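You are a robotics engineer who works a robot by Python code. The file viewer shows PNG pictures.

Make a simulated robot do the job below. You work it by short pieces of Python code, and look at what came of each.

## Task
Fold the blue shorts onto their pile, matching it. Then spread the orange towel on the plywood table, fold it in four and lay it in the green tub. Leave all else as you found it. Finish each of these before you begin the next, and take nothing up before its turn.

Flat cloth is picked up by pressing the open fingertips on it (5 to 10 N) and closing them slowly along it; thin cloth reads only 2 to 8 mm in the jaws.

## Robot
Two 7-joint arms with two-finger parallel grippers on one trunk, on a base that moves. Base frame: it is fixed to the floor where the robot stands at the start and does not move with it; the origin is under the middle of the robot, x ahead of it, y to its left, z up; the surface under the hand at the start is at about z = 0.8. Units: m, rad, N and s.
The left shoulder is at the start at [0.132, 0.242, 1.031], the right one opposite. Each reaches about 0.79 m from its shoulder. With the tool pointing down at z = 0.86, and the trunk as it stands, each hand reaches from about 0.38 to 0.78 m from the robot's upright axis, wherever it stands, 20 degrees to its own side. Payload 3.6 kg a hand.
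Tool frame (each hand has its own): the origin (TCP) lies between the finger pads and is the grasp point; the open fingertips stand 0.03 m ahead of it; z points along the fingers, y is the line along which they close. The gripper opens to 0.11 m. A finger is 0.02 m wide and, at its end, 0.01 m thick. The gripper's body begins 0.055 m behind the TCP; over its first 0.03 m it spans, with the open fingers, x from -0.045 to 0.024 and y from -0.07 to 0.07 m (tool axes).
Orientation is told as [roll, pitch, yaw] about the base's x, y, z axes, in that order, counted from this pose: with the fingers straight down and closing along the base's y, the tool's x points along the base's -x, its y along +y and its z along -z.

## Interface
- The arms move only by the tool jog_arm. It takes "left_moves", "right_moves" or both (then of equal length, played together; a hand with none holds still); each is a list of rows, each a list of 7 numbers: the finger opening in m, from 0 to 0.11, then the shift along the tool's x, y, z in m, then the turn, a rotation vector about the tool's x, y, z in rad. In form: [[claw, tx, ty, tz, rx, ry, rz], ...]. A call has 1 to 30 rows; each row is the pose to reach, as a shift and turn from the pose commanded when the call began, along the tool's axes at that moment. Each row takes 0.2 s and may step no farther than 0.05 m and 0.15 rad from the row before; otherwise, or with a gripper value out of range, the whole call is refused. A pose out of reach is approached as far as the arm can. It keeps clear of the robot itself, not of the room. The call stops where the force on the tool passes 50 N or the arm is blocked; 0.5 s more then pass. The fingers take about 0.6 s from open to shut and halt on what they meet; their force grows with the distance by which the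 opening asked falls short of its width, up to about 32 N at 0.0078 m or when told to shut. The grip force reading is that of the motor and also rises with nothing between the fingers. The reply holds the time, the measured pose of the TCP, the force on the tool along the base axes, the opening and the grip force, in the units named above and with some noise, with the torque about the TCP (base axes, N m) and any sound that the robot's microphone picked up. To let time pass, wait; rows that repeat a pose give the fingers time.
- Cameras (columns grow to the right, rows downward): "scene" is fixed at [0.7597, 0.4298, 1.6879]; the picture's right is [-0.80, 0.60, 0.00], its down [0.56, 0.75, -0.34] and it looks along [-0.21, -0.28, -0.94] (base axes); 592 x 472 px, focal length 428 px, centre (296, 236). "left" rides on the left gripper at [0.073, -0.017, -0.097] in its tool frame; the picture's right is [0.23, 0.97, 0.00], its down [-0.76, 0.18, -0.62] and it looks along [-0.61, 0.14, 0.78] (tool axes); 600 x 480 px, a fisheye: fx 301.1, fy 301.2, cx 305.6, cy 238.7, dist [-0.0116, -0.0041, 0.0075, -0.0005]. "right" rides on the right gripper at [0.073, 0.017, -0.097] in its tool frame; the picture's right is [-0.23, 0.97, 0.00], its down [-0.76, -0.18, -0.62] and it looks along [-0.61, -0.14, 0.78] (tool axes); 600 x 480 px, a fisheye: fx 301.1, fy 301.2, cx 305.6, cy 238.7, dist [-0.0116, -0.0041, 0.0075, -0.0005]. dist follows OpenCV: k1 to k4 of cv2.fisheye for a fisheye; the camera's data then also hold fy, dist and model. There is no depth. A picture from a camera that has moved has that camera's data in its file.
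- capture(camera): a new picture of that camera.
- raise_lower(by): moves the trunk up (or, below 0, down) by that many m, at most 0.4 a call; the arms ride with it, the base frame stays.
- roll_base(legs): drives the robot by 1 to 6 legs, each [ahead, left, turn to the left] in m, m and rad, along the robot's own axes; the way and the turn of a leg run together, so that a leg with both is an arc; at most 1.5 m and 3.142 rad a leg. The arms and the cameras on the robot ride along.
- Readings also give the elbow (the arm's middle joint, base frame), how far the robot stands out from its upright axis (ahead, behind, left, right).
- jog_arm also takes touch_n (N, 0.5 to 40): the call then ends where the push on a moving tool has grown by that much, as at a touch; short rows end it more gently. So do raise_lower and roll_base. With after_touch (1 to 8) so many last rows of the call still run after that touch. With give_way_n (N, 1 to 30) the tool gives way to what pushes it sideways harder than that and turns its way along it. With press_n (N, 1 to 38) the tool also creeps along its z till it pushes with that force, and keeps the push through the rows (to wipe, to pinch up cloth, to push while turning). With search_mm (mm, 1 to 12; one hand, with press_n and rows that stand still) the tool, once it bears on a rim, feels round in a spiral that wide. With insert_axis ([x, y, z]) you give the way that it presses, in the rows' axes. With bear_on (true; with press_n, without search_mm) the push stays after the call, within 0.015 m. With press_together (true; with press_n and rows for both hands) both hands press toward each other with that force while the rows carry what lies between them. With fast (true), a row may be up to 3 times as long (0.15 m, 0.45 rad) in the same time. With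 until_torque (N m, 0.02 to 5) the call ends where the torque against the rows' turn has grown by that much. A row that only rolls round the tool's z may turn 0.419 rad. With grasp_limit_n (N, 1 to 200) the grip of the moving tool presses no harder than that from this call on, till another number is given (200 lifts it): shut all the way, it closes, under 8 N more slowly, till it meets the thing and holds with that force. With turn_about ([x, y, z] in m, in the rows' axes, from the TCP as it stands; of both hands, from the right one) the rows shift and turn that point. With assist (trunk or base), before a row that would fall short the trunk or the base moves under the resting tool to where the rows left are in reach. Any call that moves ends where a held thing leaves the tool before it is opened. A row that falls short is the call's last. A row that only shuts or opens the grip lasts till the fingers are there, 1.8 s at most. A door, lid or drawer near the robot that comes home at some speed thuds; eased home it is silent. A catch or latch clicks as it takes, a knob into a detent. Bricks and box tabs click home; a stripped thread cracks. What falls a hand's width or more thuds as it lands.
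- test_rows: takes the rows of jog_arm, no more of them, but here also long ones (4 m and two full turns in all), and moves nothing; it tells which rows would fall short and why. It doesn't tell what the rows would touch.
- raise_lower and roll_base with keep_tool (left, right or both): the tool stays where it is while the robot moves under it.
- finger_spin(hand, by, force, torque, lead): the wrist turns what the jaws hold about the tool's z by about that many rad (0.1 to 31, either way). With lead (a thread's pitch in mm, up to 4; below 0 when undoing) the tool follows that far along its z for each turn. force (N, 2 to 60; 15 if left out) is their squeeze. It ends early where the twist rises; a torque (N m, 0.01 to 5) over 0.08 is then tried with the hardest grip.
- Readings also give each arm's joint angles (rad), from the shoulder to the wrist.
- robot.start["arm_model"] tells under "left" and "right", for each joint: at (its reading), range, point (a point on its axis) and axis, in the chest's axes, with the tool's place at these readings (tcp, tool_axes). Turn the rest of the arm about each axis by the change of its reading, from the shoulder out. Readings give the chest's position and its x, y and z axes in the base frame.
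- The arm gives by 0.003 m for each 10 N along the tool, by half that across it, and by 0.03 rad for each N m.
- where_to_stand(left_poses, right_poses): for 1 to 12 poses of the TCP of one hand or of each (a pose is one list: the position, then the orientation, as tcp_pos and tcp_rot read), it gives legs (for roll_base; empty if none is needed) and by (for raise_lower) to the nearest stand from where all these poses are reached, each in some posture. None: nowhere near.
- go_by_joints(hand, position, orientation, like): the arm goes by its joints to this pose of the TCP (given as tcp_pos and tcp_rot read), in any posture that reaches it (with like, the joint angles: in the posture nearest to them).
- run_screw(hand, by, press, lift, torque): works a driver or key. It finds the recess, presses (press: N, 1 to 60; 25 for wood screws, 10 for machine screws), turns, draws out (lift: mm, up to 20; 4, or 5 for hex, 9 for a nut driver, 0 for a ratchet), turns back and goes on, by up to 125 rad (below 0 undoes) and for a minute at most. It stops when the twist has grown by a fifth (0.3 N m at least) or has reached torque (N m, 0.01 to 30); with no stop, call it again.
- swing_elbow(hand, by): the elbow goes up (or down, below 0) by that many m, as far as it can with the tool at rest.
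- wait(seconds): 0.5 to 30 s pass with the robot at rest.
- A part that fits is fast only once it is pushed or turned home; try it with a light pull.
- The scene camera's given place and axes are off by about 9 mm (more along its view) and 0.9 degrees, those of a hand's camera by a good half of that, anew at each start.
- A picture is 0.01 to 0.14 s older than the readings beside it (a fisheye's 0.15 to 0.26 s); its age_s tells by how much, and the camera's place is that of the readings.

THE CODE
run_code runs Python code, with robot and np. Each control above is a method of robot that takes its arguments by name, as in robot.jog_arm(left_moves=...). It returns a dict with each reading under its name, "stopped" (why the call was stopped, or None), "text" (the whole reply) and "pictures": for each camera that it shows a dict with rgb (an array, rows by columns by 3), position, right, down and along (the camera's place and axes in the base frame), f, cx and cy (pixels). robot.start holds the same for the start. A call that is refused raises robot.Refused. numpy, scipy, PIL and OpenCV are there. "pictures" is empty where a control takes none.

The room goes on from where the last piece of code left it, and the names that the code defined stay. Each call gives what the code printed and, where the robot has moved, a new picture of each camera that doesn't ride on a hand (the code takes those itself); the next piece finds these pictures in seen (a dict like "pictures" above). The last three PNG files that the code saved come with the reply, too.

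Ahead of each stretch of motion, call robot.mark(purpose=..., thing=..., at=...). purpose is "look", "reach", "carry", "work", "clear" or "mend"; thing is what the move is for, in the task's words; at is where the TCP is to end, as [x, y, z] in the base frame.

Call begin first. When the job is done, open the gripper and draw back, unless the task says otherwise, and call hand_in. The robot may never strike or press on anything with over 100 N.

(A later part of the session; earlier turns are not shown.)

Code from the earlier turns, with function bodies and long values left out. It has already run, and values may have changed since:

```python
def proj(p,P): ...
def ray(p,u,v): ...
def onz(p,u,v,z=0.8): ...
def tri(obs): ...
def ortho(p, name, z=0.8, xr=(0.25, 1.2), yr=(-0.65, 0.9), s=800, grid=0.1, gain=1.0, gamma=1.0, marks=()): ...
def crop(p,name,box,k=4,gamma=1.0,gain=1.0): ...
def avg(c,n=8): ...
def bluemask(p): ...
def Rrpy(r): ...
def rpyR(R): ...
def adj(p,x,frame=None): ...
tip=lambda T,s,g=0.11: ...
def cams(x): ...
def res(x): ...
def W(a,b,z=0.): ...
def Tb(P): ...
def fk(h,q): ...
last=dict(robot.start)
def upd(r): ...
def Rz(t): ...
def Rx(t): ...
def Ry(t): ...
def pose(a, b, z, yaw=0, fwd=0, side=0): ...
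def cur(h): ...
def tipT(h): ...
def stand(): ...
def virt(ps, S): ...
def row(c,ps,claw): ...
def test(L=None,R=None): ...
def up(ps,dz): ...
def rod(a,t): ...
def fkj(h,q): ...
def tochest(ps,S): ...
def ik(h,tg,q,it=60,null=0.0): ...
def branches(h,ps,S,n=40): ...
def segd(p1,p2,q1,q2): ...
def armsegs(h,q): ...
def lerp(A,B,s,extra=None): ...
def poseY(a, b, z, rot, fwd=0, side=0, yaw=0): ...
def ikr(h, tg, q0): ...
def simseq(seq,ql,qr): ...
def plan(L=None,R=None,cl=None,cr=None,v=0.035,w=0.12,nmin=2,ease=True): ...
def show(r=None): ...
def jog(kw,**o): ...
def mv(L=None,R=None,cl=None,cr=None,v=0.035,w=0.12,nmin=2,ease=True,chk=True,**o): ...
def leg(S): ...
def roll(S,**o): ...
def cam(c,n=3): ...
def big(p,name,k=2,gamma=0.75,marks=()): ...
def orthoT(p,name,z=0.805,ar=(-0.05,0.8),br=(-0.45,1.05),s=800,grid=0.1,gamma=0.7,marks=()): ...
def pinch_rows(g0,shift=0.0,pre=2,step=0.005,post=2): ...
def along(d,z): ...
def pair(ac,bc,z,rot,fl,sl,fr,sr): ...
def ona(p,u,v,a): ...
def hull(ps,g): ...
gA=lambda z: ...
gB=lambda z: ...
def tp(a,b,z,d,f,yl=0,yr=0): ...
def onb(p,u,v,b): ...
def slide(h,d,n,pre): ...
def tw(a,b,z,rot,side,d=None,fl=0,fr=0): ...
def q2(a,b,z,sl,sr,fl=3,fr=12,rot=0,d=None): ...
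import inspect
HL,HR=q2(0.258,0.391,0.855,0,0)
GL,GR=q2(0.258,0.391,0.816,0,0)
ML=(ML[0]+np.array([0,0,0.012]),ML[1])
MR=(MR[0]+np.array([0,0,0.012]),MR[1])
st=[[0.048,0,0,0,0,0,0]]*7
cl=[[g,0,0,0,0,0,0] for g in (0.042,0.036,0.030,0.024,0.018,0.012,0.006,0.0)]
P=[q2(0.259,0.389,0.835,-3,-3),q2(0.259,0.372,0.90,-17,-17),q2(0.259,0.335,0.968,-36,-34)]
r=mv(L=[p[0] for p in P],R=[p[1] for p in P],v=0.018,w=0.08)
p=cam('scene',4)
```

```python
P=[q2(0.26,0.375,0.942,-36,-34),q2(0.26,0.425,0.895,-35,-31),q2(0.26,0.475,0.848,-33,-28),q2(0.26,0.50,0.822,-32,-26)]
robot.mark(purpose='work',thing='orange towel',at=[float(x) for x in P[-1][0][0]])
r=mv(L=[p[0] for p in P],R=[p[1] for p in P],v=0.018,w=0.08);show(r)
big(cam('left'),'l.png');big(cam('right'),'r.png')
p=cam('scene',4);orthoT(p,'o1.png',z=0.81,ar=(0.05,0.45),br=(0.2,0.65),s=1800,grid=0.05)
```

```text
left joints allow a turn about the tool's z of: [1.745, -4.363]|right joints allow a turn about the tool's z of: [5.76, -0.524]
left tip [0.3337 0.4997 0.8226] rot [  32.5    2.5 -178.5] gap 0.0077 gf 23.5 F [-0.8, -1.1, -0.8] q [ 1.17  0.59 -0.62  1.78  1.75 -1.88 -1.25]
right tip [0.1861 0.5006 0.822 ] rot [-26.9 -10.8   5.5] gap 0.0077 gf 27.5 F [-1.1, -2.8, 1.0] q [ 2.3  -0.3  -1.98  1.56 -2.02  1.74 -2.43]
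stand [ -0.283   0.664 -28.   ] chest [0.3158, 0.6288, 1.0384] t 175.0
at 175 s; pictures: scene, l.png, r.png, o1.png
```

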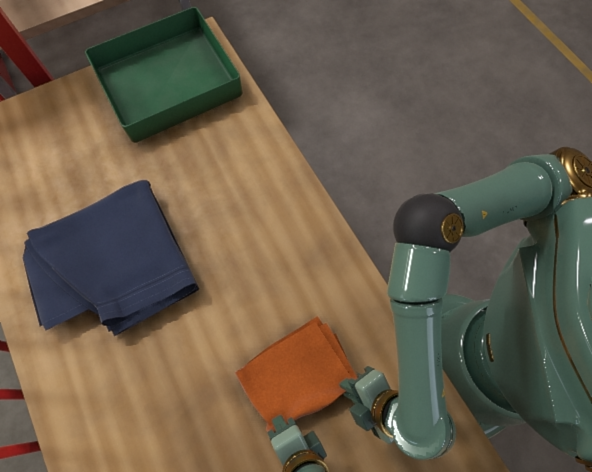

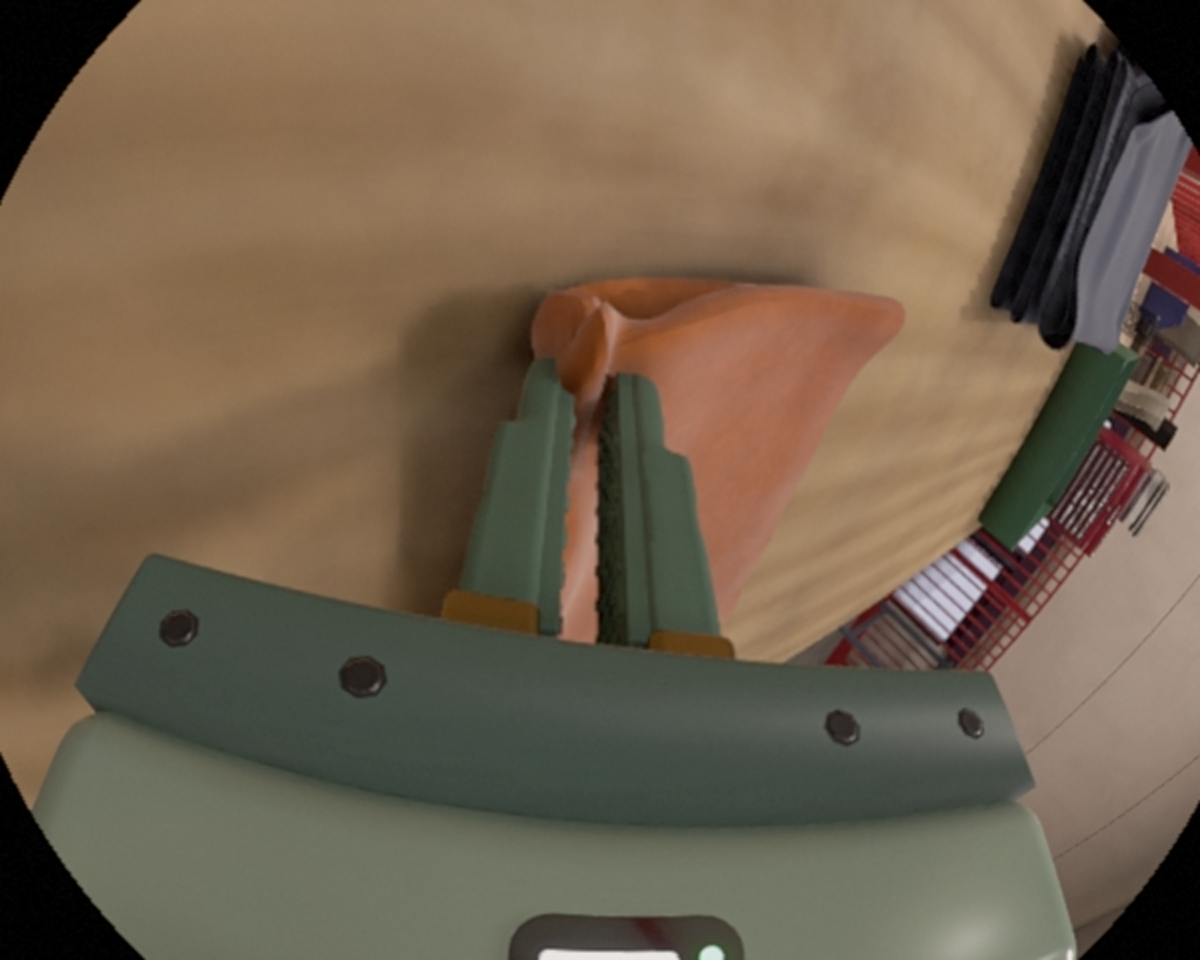

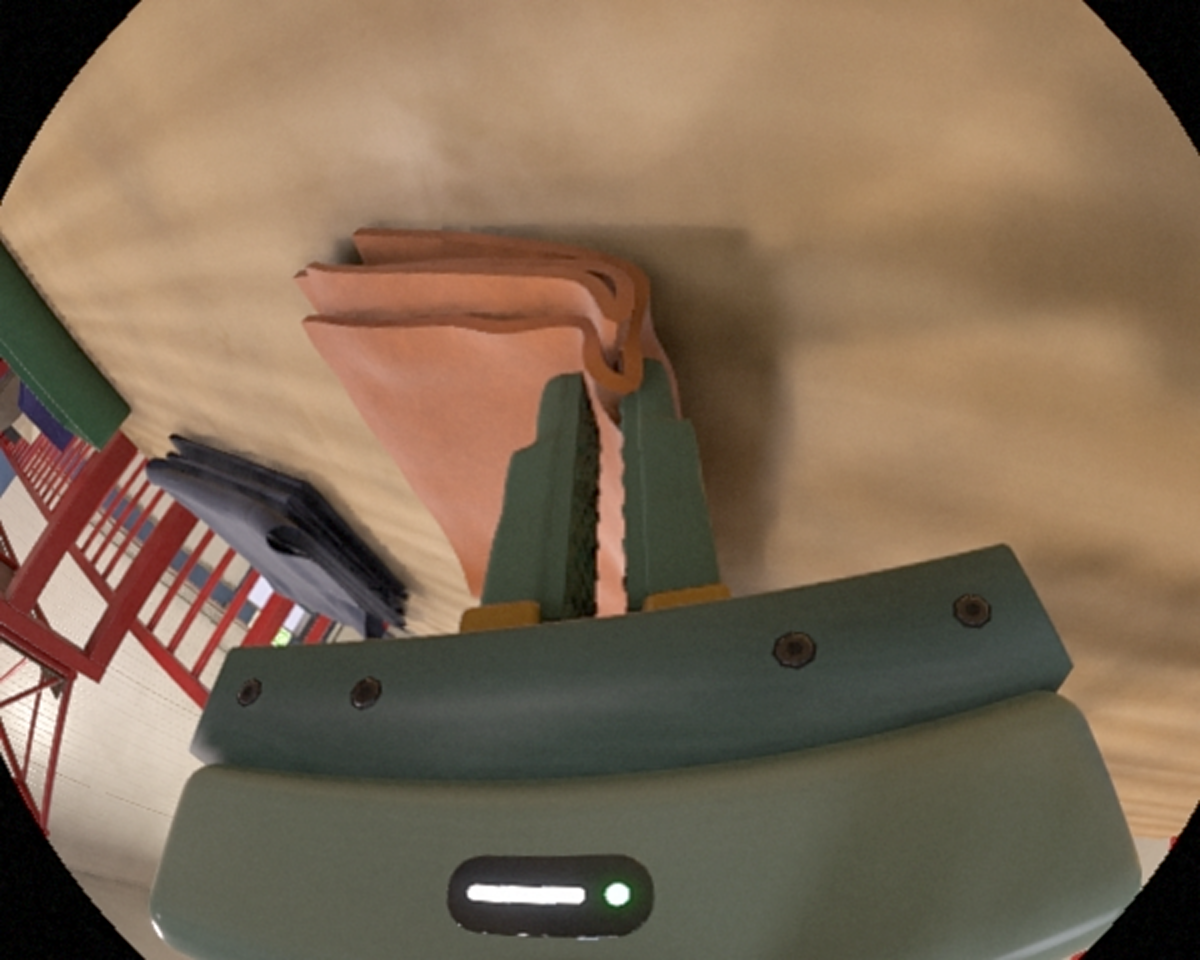

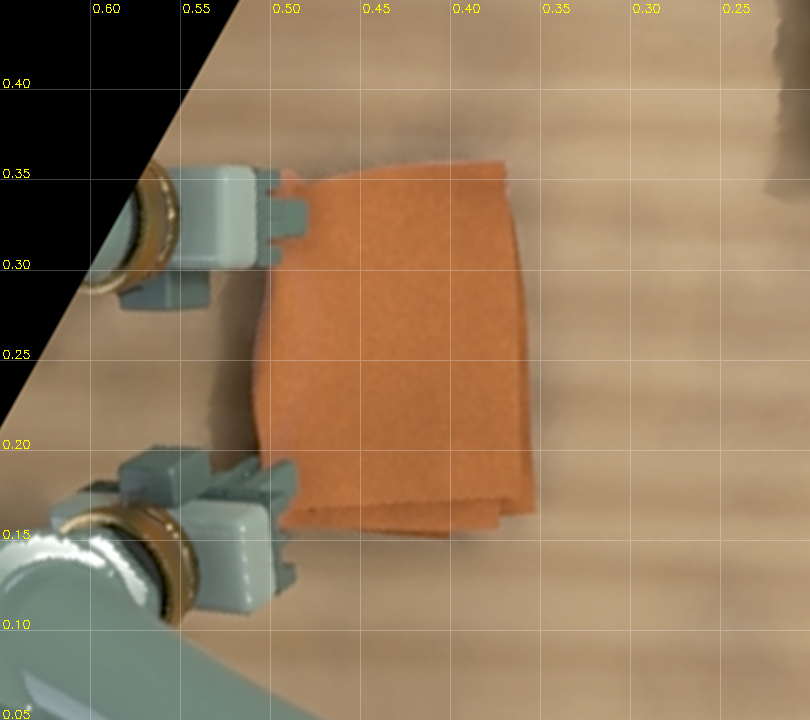

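```python
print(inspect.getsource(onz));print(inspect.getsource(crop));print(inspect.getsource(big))
pr=cam('right',5);pl=cam('left',5);ps=cam('scene',6)
from PIL import Image
def zoom(p,box,s,name,g=1.0):
    im=np.clip(np.asarray(p['rgb'],float),0,255)[box[1]:box[3],box[0]:box[2]]
    im=(255*(im/255)**g).astype(np.uint8)
    Image.fromarray(im).resize((im.shape[1]*s,im.shape[0]*s),Image.BICUBIC).save(name)
zoom(pr,(130,95,350,235),5,'z1.png')
zoom(pl,(250,120,470,260),5,'z2.png')
orthoT(ps,'o1.png',z=0.808,ar=(0.12,0.39),br=(0.32,0.56),s=3500,grid=0.02)
for px,z in (((178.5,116),0.805),((148.5,136),0.808),((154,132.5),0.812),((151.5,160),0.815)):
    print(px,Tb(onz(pr,px,z)).round(3))
```

```text
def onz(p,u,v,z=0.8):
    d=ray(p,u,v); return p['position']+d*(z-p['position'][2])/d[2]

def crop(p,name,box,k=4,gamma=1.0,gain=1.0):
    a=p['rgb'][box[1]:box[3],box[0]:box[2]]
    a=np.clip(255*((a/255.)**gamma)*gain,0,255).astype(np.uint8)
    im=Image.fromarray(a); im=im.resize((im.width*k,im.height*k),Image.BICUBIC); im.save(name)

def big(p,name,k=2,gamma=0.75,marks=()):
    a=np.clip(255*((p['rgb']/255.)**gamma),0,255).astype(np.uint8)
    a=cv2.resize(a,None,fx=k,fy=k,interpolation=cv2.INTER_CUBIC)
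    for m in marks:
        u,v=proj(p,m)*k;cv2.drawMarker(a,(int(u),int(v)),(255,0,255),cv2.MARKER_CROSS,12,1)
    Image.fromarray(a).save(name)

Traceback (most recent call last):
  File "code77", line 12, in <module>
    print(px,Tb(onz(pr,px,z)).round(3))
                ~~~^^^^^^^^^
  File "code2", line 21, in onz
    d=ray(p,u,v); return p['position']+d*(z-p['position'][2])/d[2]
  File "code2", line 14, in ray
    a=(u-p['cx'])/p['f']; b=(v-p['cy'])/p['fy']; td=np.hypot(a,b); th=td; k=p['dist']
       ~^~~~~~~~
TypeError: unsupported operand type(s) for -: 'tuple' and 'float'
at 175 s; pictures: z1.png, z2.png, o1.png
```

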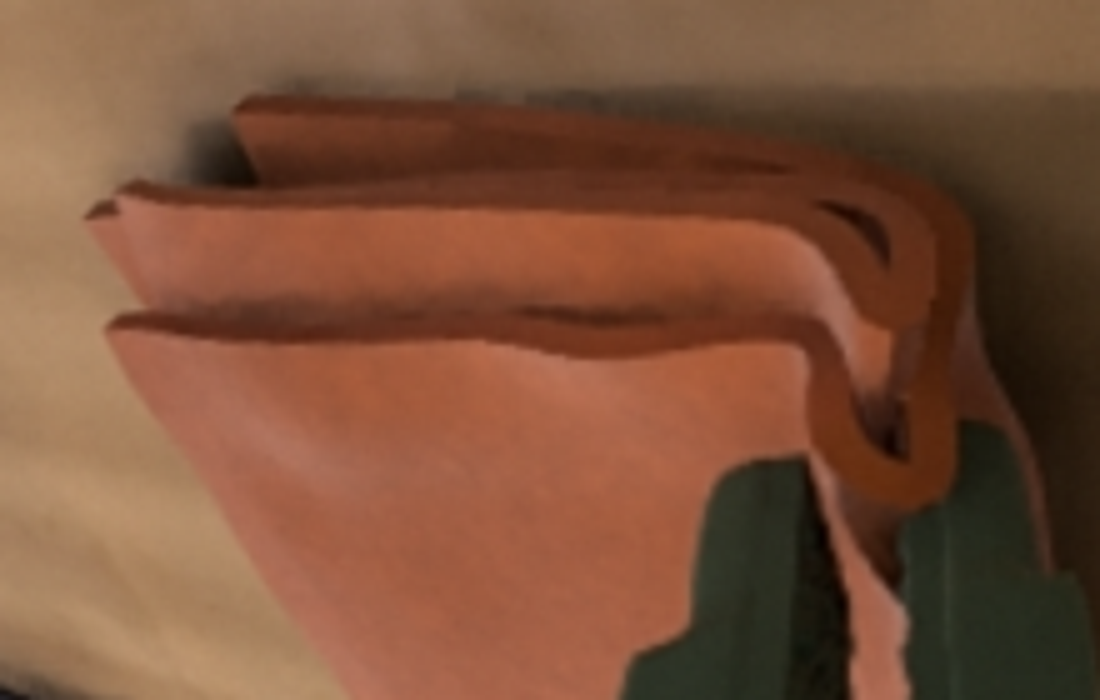

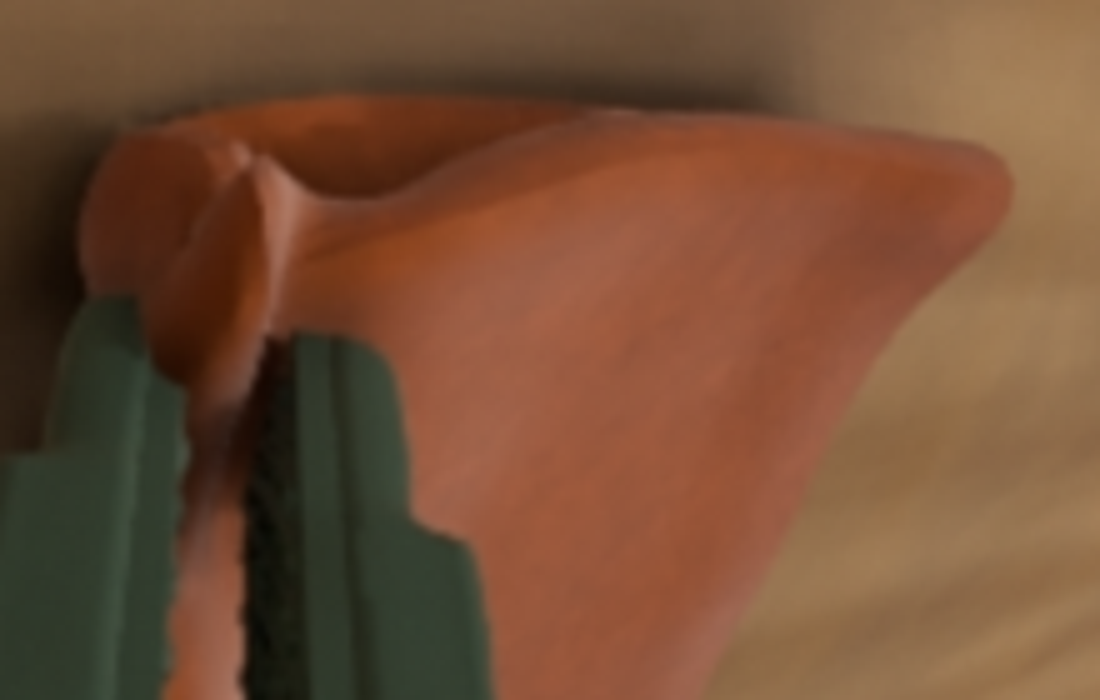

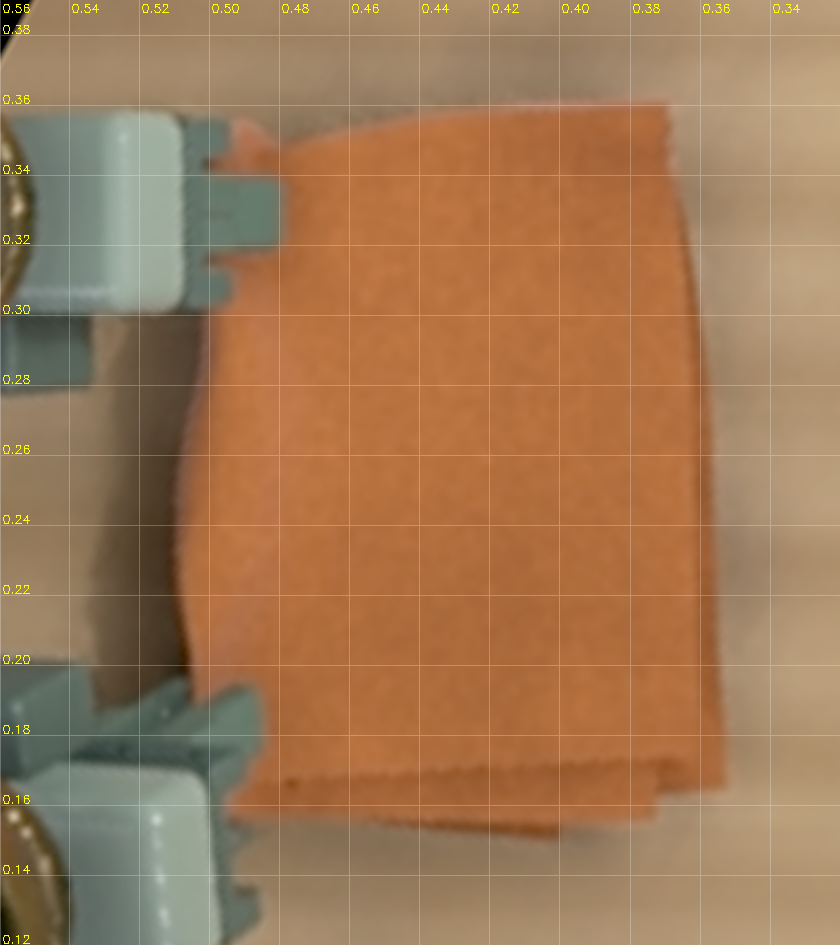

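```python
for nm,px,z in (('bottom',(130+235/5,95+105/5),0.806),('third',(130+85/5,95+217/5),0.809),('second',(130+118/5,95+195/5),0.814),('top',(130+105/5,95+330/5),0.817)):
    print(nm,[Tb(onz(pr,px[0],px[1],zz)).round(3) for zz in (z-0.004,z,z+0.004)])
def pix_from_ortho(p,a,b,z): return proj(p,W(a,b,z))
for nm,px,ab in (('bottom',(130+235/5,95+105/5),(0.151,0.400)),('third',(130+85/5,95+217/5),(0.164,0.3525)),('second',(130+118/5,95+195/5),(0.156,0.3725)),('top',(130+105/5,95+330/5),(0.174,0.364))):
    o1=pr['position'];d1=ray(pr,*px);o2=ps['position'];d2=W(ab[0],ab[1]+0.004,0.808)-o2
    A=np.array([d1,-d2]).T;t=np.linalg.lstsq(A,o2-o1,rcond=None)[0]
    print(nm,Tb(o1+t[0]*d1).round(3),Tb(o2+t[1]*d2).round(3))
```

```text
bottom [array([0.147, 0.41 , 0.802]), array([0.145, 0.416, 0.806]), array([0.142, 0.422, 0.81 ])]
third [array([0.161, 0.367, 0.805]), array([0.158, 0.374, 0.809]), array([0.155, 0.381, 0.813])]
second [array([0.154, 0.387, 0.81 ]), array([0.151, 0.394, 0.814]), array([0.149, 0.401, 0.818])]
top [array([0.176, 0.368, 0.813]), array([0.173, 0.376, 0.817]), array([0.169, 0.383, 0.821])]
bottom [0.149 0.403 0.797] [0.149 0.403 0.797]
third [0.165 0.356 0.799] [0.163 0.355 0.8  ]
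second [0.158 0.377 0.804] [0.156 0.376 0.805]
top [0.176 0.369 0.814] [0.175 0.369 0.814]
at 175 s; pictures: none, as the robot has not moved
```

```python
zoom(ps,(70,0,260,150),6,'z1.png',0.6)
orthoT(ps,'o1.png',z=0.88,ar=(-0.02,0.4),br=(-0.52,-0.12),s=2200,grid=0.05,gamma=0.55)
orthoT(ps,'o2.png',z=0.806,ar=(-0.02,0.4),br=(-0.56,-0.16),s=2200,grid=0.05,gamma=0.55)
seq=[(0.19,-0.28,1.06,8,8),(0.19,-0.27,0.99,15,15),(0.19,-0.26,0.95,30,30),(0.19,-0.33,0.885,25,25),(0.19,-0.39,0.83,15,15),(0.19,-0.40,0.93,8,8)]
for S in [(-0.30,-0.1,-30),(-0.32,-0.05,-30),(-0.33,-0.08,-28),(-0.3,-0.05,-35),(-0.32,-0.12,-22),(-0.34,0.0,-30),(-0.34,-0.1,-28)]:
    P=[q2(*s) for s in seq]
    print(S,test([virt(p[0],S) for p in P],[virt(p[1],S) for p in P])[:260])
```

```text
(-0.3, -0.1, -30) left hand would fall short: row 1, 2, 3, 4 (row 1: joint 5 at its end (1 is at the shoulder); short by 0.02 m and 0.052 rad; another posture of the arm reaches the last pose; with assist the robot looks for a place from which the rows are in reach)
(-0.32, -0.05, -30) left hand would fall short: row 1, 2, 3, 4, 5, 6 (row 1: joint 5 at its end (1 is at the shoulder); short by 0.015 m and 0.035 rad; no clear posture reaches the last pose from here; it does with the base 0.1 m ahead and 0.0 to the left; it does with the tool t
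(-0.33, -0.08, -28) left hand would fall short: row 1, 2, 3, 4, 5, 6 (row 1: joint 5 at its end (1 is at the shoulder); short by 0.013 m and 0.035 rad; no clear posture reaches the last pose from here; it does with the base 0.1 m ahead and 0.0 to the left; it does with the tool t
(-0.3, -0.05, -35) left hand would fall short: row 1, 2, 3, 4 (row 1: joint 5 at its end (1 is at the shoulder); short by 0.02 m and 0.052 rad; another posture of the arm reaches the last pose; with assist the robot looks for a place from which the rows are in reach)
(-0.32, -0.12, -22) left hand would fall short: row 1, 2, 3, 5, 6 (row 1: joint 5 at its end (1 is at the shoulder); short by 0.014 m and 0.035 rad; the last pose is in reach with the trunk moved by -0.1 m; with assist the robot looks for a place from which the rows are in reach)
(-0.34, 0.0, -30) left hand would fall short: row 1, 2, 3, 4, 5, 6 (row 1: the arm is stretched; short by 0.023 m and 0.052 rad; no clear posture reaches the last pose from here; it does with the base 0.2 m ahead and 0.0 to the left; with assist the robot looks for a place from
(-0.34, -0.1, -28) left hand would fall short: row 1, 2, 3, 5, 6 (row 1: joint 5 at its end (1 is at the shoulder); short by 0.012 m and 0.035 rad; the last pose is in reach with the trunk moved by -0.05 m; with assist the robot looks for a place from which the rows are in reach
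at 175 s; pictures: scene, z1.png, o1.png, o2.png
```

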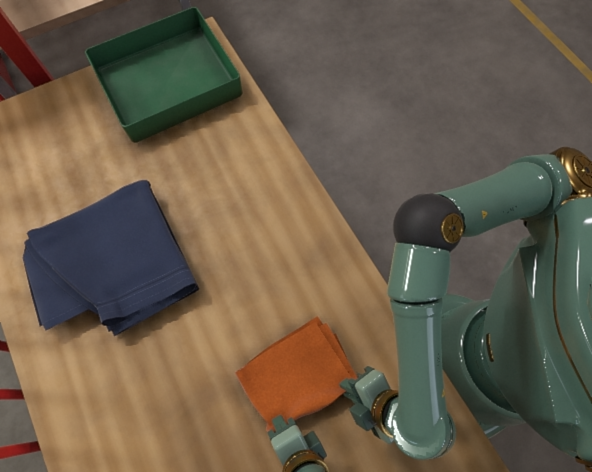

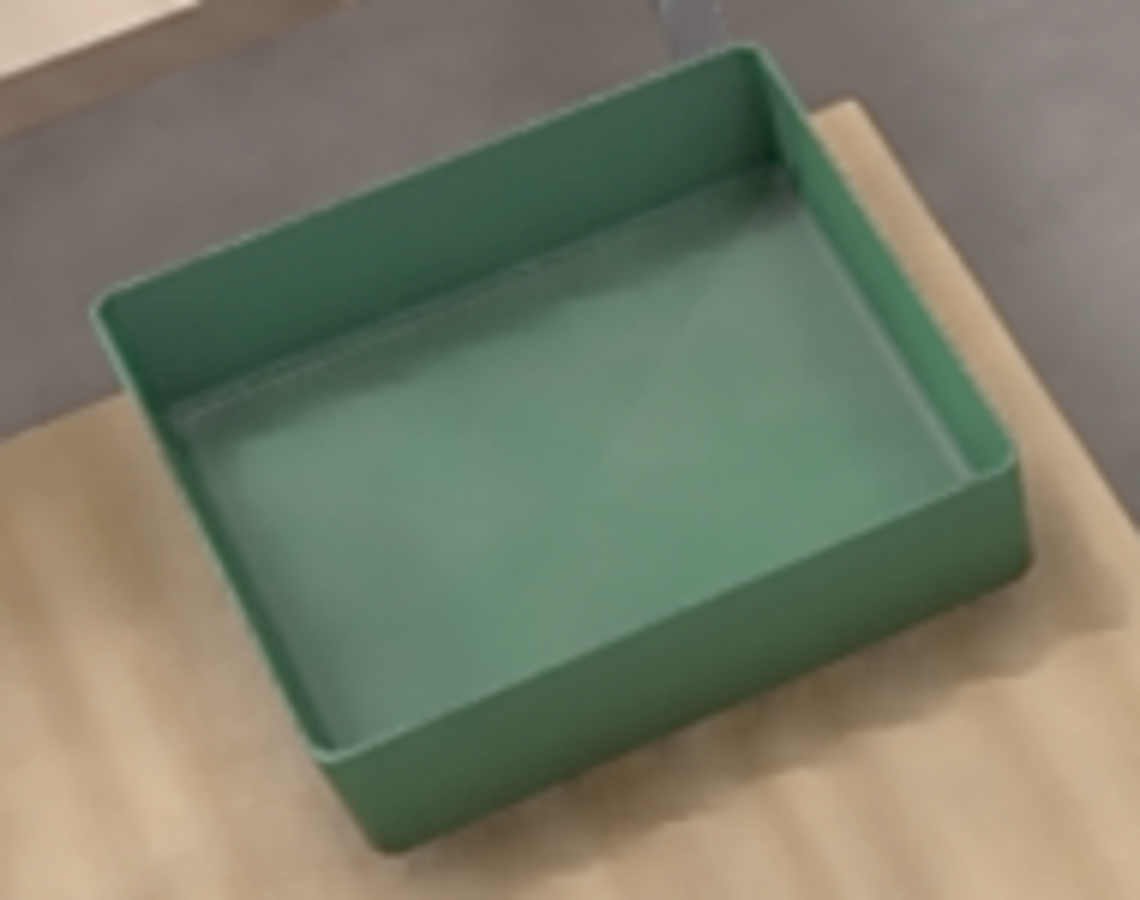

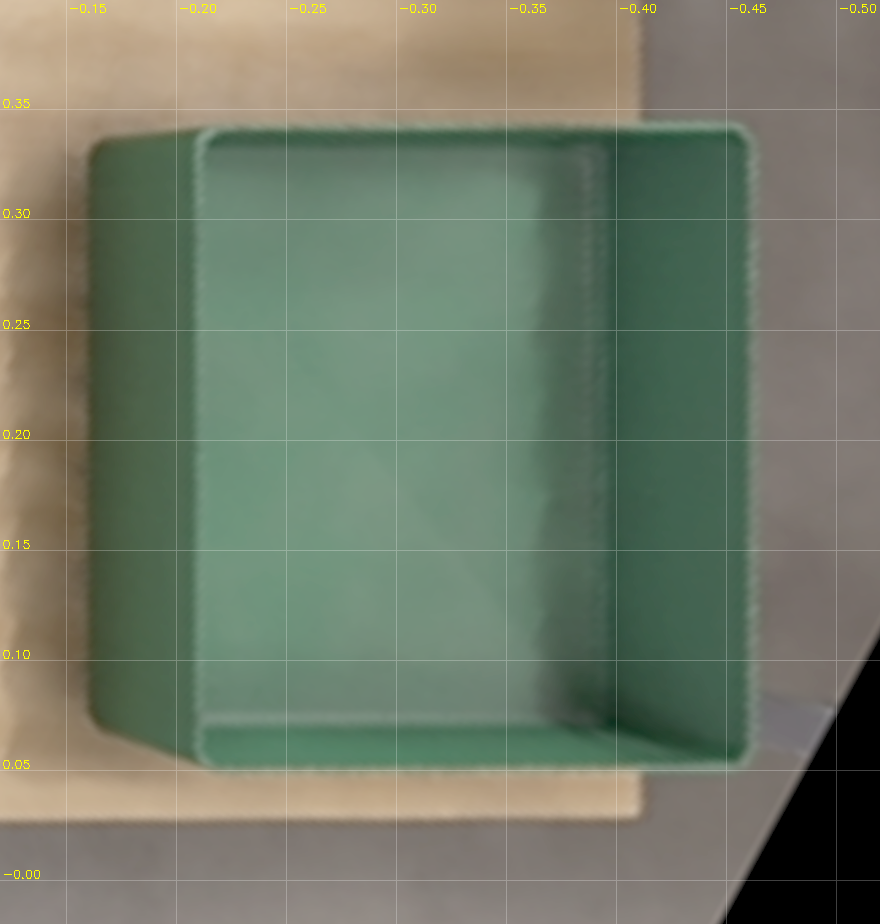

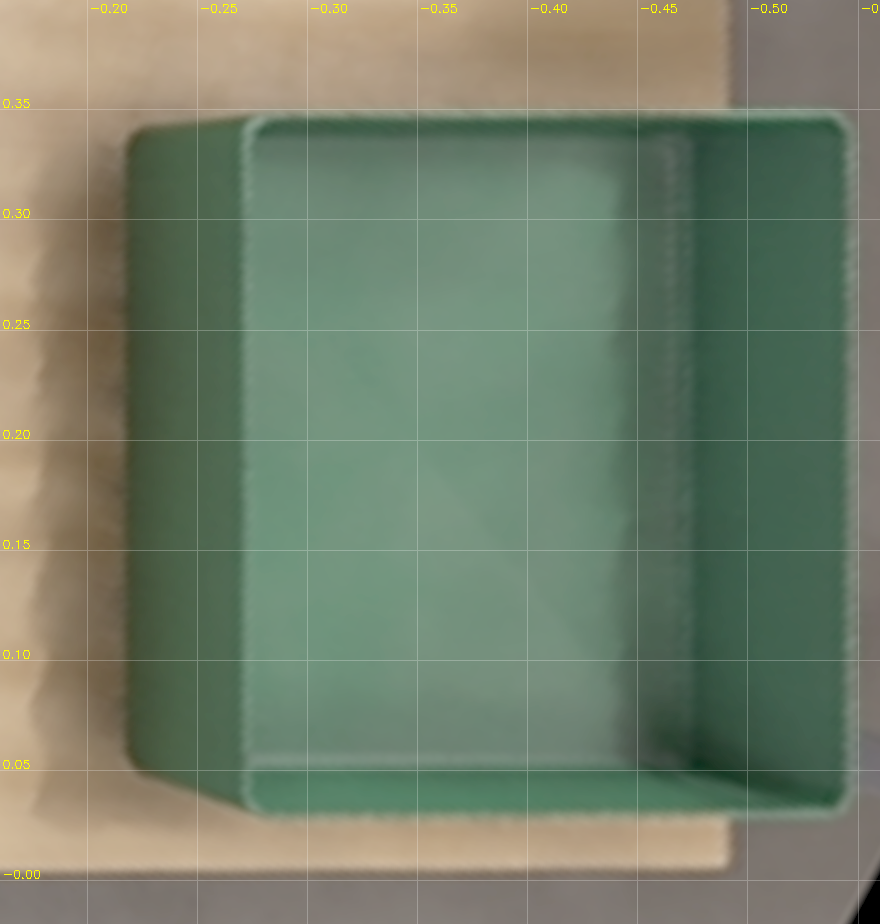

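```python
seq=[(0.195,-0.30,1.04,0,0),(0.195,-0.285,0.99,10,10),(0.195,-0.27,0.95,25,25),(0.195,-0.34,0.885,22,22),(0.195,-0.405,0.83,17,17),(0.195,-0.415,0.92,8,8)]
def vz(ps_,S,dz):
    q=virt(ps_,S);return (q[0]-np.array([0,0,dz]),q[1])
import itertools,time
res=[]
t0=time.time()
for S in [(a,b,h) for h in (-20,-30,-42) for a in (-0.27,-0.31) for b in (-0.2,-0.13,-0.06)]:
    dl=np.hypot(S[0]-0.03,S[1]+0.435)
    for dz in (0,0.06):
        P=[q2(*s) for s in seq]
        tx=test([vz(p[0],S,dz) for p in P],[vz(p[1],S,dz) for p in P])
        print(S,dz,round(dl,2),tx[:135].replace('\n','|'), '|R' if 'right hand' in tx else '')
print(time.time()-t0)
```

```text
(-0.27, -0.2, -20) 0 0.38 every row is in reach 
(-0.27, -0.2, -20) 0.06 0.38 every row is in reach 
(-0.27, -0.13, -20) 0 0.43 left hand would fall short: row 3, 5, 6 (row 3: joint 5 at its end (1 is at the shoulder); short by 0.022 m and 0.14 rad; the last pose 
(-0.27, -0.13, -20) 0.06 0.43 left hand would fall short: row 5, 6 (row 5: joint 2 at its end (1 is at the shoulder); short by 0.031 m and 0.035 rad; the last pose i 
(-0.27, -0.06, -20) 0 0.48 left hand would fall short: row 3, 4, 5, 6 (row 3: joint 5 at its end (1 is at the shoulder); short by 0.022 m and 0.14 rad; no clear p 
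(-0.27, -0.06, -20) 0.06 0.48 left hand would fall short: row 4, 5, 6 (row 4: joint 2 at its end (1 is at the shoulder); short by 0.064 m and 0.035 rad; no clear pos 
(-0.31, -0.2, -20) 0 0.41 every row is in reach 
(-0.31, -0.2, -20) 0.06 0.41 every row is in reach 
(-0.31, -0.13, -20) 0 0.46 left hand would fall short: row 3, 5, 6 (row 3: joint 5 at its end (1 is at the shoulder); short by 0.01 m and 0.07 rad; no clear postu 
(-0.31, -0.13, -20) 0.06 0.46 left hand would fall short: row 5, 6 (row 5: joint 2 at its end (1 is at the shoulder); short by 0.063 m and 0.07 rad; the last pose is 
(-0.31, -0.06, -20) 0 0.51 left hand would fall short: row 3, 4, 5, 6 (row 3: joint 2 at its end (1 is at the shoulder); short by 0.021 m and 0.14 rad; no clear p 
(-0.31, -0.06, -20) 0.06 0.51 left hand would fall short: row 3, 4, 5, 6 (row 3: joint 2 at its end (1 is at the shoulder); short by 0.004 m and 0.035 rad; no clear  
(-0.27, -0.2, -30) 0 0.38 every row is in reach 
(-0.27, -0.2, -30) 0.06 0.38 every row is in reach 
(-0.27, -0.13, -30) 0 0.43 left hand would fall short: row 3 (row 3: joint 5 at its end (1 is at the shoulder); short by 0.022 m and 0.14 rad; another posture of  
(-0.27, -0.13, -30) 0.06 0.43 every row is in reach 
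(-0.27, -0.06, -30) 0 0.48 left hand would fall short: row 3, 5, 6 (row 3: joint 5 at its end (1 is at the shoulder); short by 0.031 m and 0.175 rad; the last pos 
(-0.27, -0.06, -30) 0.06 0.48 left hand would fall short: row 5, 6 (row 5: joint 2 at its end (1 is at the shoulder); short by 0.041 m and 0.035 rad; the last pose i 
(-0.31, -0.2, -30) 0 0.41 every row is in reach 
(-0.31, -0.2, -30) 0.06 0.41 every row is in reach 
(-0.31, -0.13, -30) 0 0.46 left hand would fall short: row 3 (row 3: joint 5 at its end (1 is at the shoulder); short by 0.011 m and 0.07 rad; another posture of  
(-0.31, -0.13, -30) 0.06 0.46 every row is in reach 
(-0.31, -0.06, -30) 0 0.51 left hand would fall short: row 3, 4, 5, 6 (row 3: joint 5 at its end (1 is at the shoulder); short by 0.022 m and 0.14 rad; no clear p 
(-0.31, -0.06, -30) 0.06 0.51 left hand would fall short: row 5, 6 (row 5: the arm is stretched; short by 0.081 m and 0.07 rad; the last pose is in reach with the tr 
(-0.27, -0.2, -42) 0 0.38 left hand would fall short: row 1 (row 1: joint 1, 5 at its end (1 is at the shoulder); short by 0.005 m and 0.017 rad; another posture 
(-0.27, -0.2, -42) 0.06 0.38 every row is in reach 
(-0.27, -0.13, -42) 0 0.43 left hand would fall short: row 3 (row 3: joint 5 at its end (1 is at the shoulder); short by 0.009 m and 0.07 rad; another posture of  
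(-0.27, -0.13, -42) 0.06 0.43 every row is in reach 
(-0.27, -0.06, -42) 0 0.48 left hand would fall short: row 3 (row 3: joint 5 at its end (1 is at the shoulder); short by 0.032 m and 0.209 rad; another posture of 
(-0.27, -0.06, -42) 0.06 0.48 every row is in reach 
(-0.31, -0.2, -42) 0 0.41 every row is in reach 
(-0.31, -0.2, -42) 0.06 0.41 every row is in reach 
(-0.31, -0.13, -42) 0 0.46 every row is in reach 
(-0.31, -0.13, -42) 0.06 0.46 every row is in reach 
(-0.31, -0.06, -42) 0 0.51 left hand would fall short: row 3 (row 3: joint 5 at its end (1 is at the shoulder); short by 0.021 m and 0.14 rad; another posture of  |R
(-0.31, -0.06, -42) 0.06 0.51 every row is in reach 
22.511504411697388
at 175 s; pictures: scene
```

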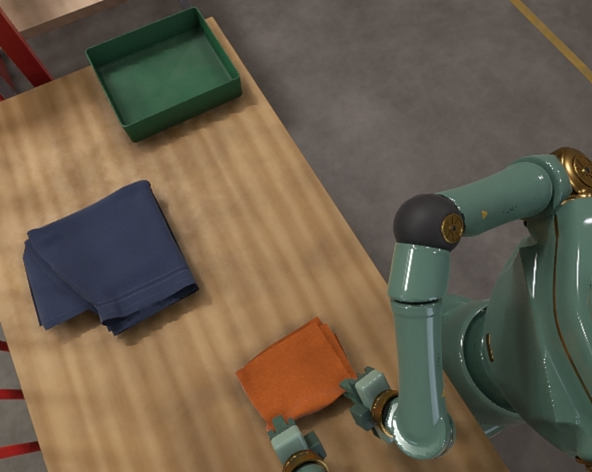

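```python
S=(-0.31,-0.215,-28)
seq=[(0.195,-0.30,1.045,0,0),(0.195,-0.285,0.99,12,12),(0.195,-0.27,0.95,28,28),(0.195,-0.34,0.885,26,26),(0.195,-0.41,0.83,20,20),(0.195,-0.425,0.92,12,12),(0.195,-0.40,1.0,5,5)]
LIFT=[q2(0.257,0.50,0.86,-28,-23),q2(0.243,0.525,0.95,-15,-12)]
P=[q2(*s) for s in seq]
Ls=[p[0] for p in LIFT]+[virt(p[0],S) for p in P];Rs=[p[1] for p in LIFT]+[virt(p[1],S) for p in P]
print(test(Ls,Rs))
print(Tb(Ls[2][0]),Tb(Rs[2][0]))
kw=plan(Ls[:3],Rs[:3],v=0.022,w=0.08);print(len(kw['left_moves']),robot.test_rows(**kw)['text'])
print(last['text'] if 'text' in last else last.keys())
```

```text
every row is in reach
[0.29414081 0.57920548 1.07495889] [0.14247354 0.57920594 1.07434443]
13 every row is in reach
clock: 175.0
left_tcp_pos: [0.812, 0.4671, 0.8479]
left_tcp_rot: [0.567, 0.044, 3.035]
left_ft_force: [-0.8, -1.1, -0.8]
left_wrist_torque: [-0.1, -0.06, 0.04]
left_finger_gap: 0.0077
left_gripper_force: 23.5
left_joint angles: [1.173, 0.588, -0.62, 1.784, 1.749, -1.883, -1.246]
left_elbow: [0.742, 0.815, 0.874]
right_tcp_pos: [0.6607, 0.4852, 0.8483]
right_tcp_rot: [-0.47, -0.188, -0.037]
right_ft_force: [-1.1, -2.8, 1.0]
right_wrist_torque: [0.29, -0.11, 0.06]
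right_finger_gap: 0.0077
right_gripper_force: 27.5
right_joint angles: [2.3, -0.302, -1.976, 1.562, -2.021, 1.735, -2.433]
right_elbow: [0.478, 0.3603, 1.1389]
left joints allow a turn about the tool's z of: [1.745, -4.363]
right joints allow a turn about the tool's z of: [5.76, -0.524]
trunk travel left (down, up): [-0.152, 0.612]
robot x, y, heading: [0.2222, 0.6959, -0.622]
stands out: [0.66, 0.31, 0.48, 0.31]
chest position: [0.3158, 0.6288, 1.0384]
chest axes: [[0.7718, -0.5548, -0.3106], [0.5836, 0.812, -0.0005], [0.2525, -0.1809, 0.9505]]
at 175 s; pictures: scene
```

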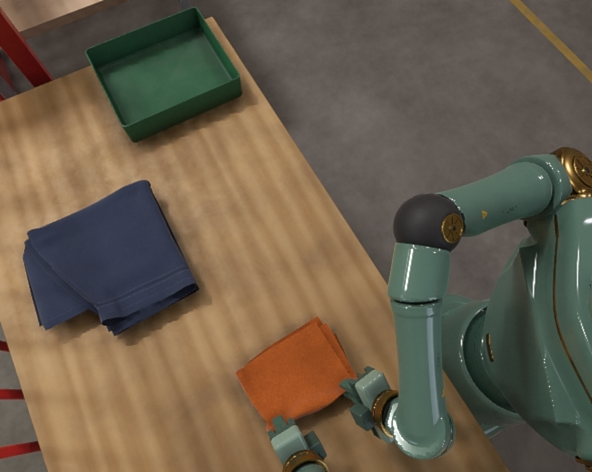

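```python
robot.mark(purpose='carry',thing='orange towel',at=[float(x) for x in P[4][0][0]])
r=mv(L=Ls[:3],R=Rs[:3],v=0.02,w=0.08);show(r)
print(Tb(last['left_elbow']),Tb(last['right_elbow']))
big(cam('left'),'l.png');big(cam('right'),'r.png')
```

```text
left joints allow a turn about the tool's z of: [2.269, -4.189]|right joints allow a turn about the tool's z of: [6.109, -0.349]
left tip [0.2956 0.5782 1.0443] rot [ -0.2   3.  179.9] gap 0.0074 gf 21.8 F [-2.1, -1.4, -3.0] q [ 2.4   0.63 -1.55  1.54  2.86 -2.42 -0.76]
right tip [0.1492 0.5768 1.0456] rot [  0.2 -11.9   0. ] gap 0.0074 gf 26.0 F [-0.4, -1.9, 0.0] q [ 2.55 -0.1  -1.48  1.48 -1.71  1.89 -2.61]
stand [ -0.283   0.664 -28.   ] chest [0.3162, 0.628, 1.0376] t 178.4
[0.23172772 0.84439036 1.1631    ] [-0.03684161  0.32589469  1.2221    ]
at 179 s; pictures: scene, l.png, r.png
```

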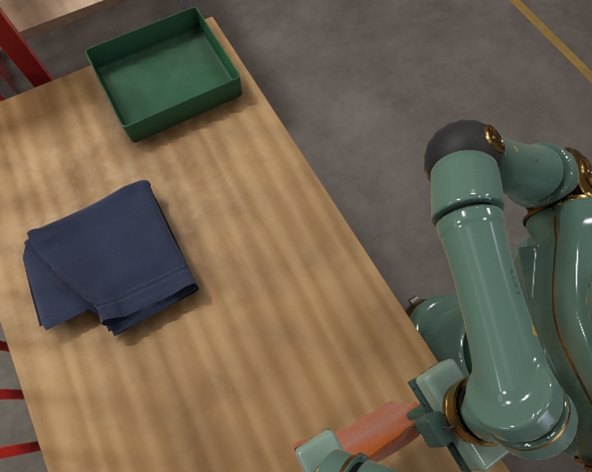

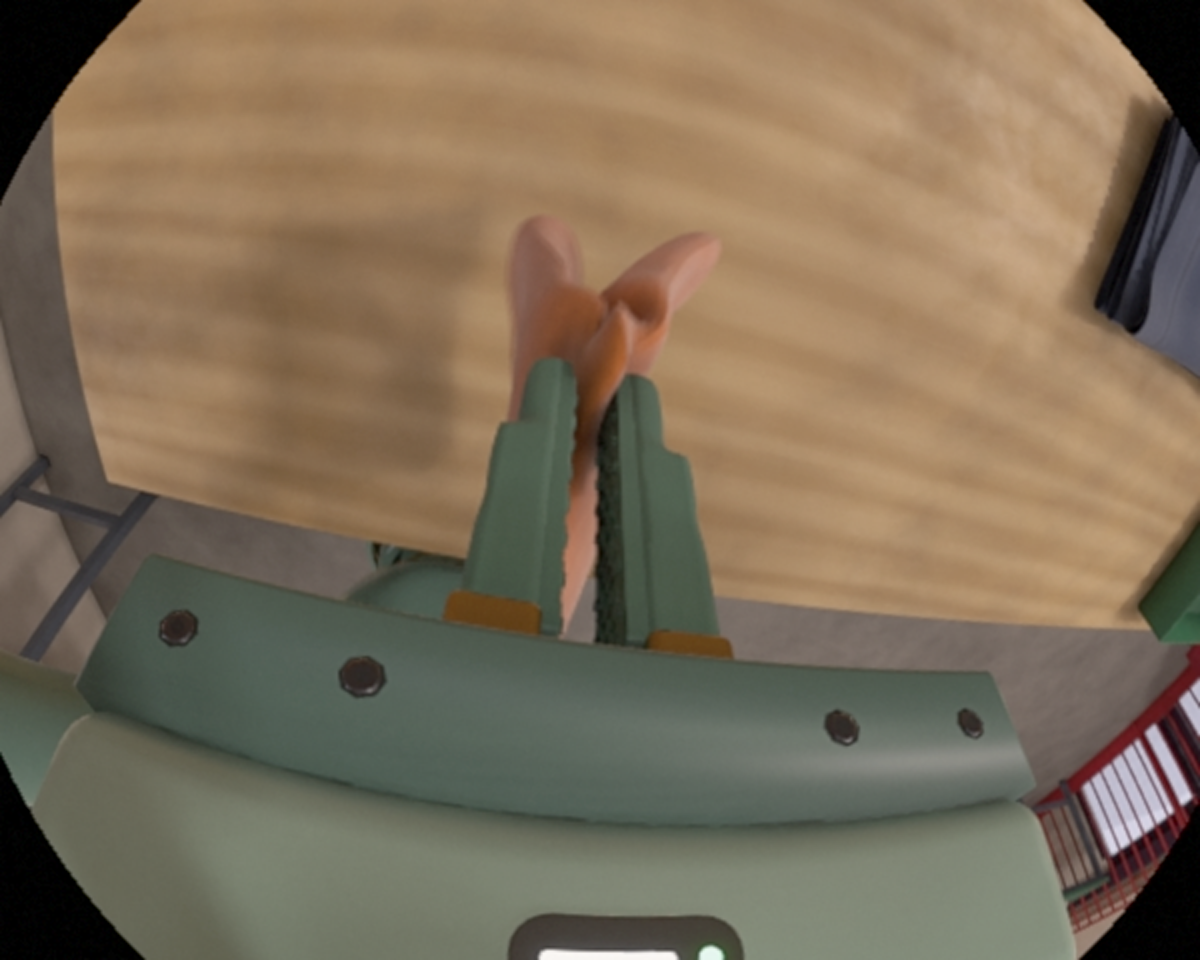

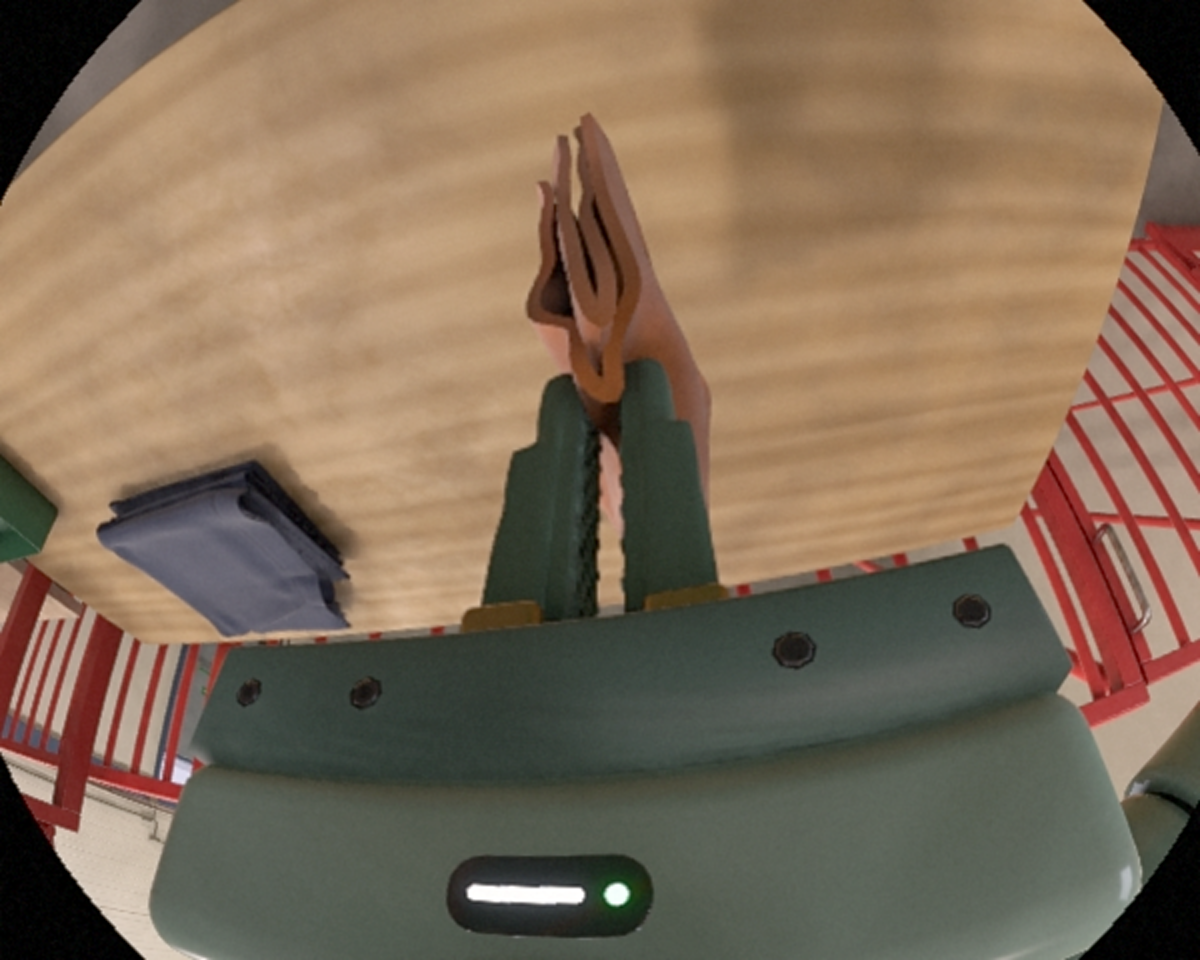

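```python
r=roll(S);show(r)
print(Tb(last['left_elbow']),Tb(last['right_elbow']))
pl=cam('left');pr=cam('right');ps2=cam('scene')
big(pl,'l.png');big(pr,'r.png')
zoom(ps2,(60,0,330,200),4,'z1.png',0.7)
```

```text
left tip [ 0.2661 -0.3062  1.0437] rot [ -0.2   2.9 179.6] gap 0.0074 gf 22.3 F [-1.9, -1.7, -2.8] q [ 2.39  0.63 -1.55  1.54  2.85 -2.41 -0.76]
right tip [ 0.1193 -0.3062  1.0454] rot [  0.3 -11.9  -0.3] gap 0.0074 gf 25.4 F [-0.4, -2.1, -0.1] q [ 2.55 -0.1  -1.47  1.47 -1.71  1.89 -2.61]
stand [ -0.308  -0.22  -28.516] chest [0.1696, -0.2422, 1.0376] t 185.8
[ 0.20372697 -0.039271    1.1629    ] [-0.06793042 -0.55505304  1.2218    ]
at 188 s; pictures: scene, l.png, r.png, z1.png
```

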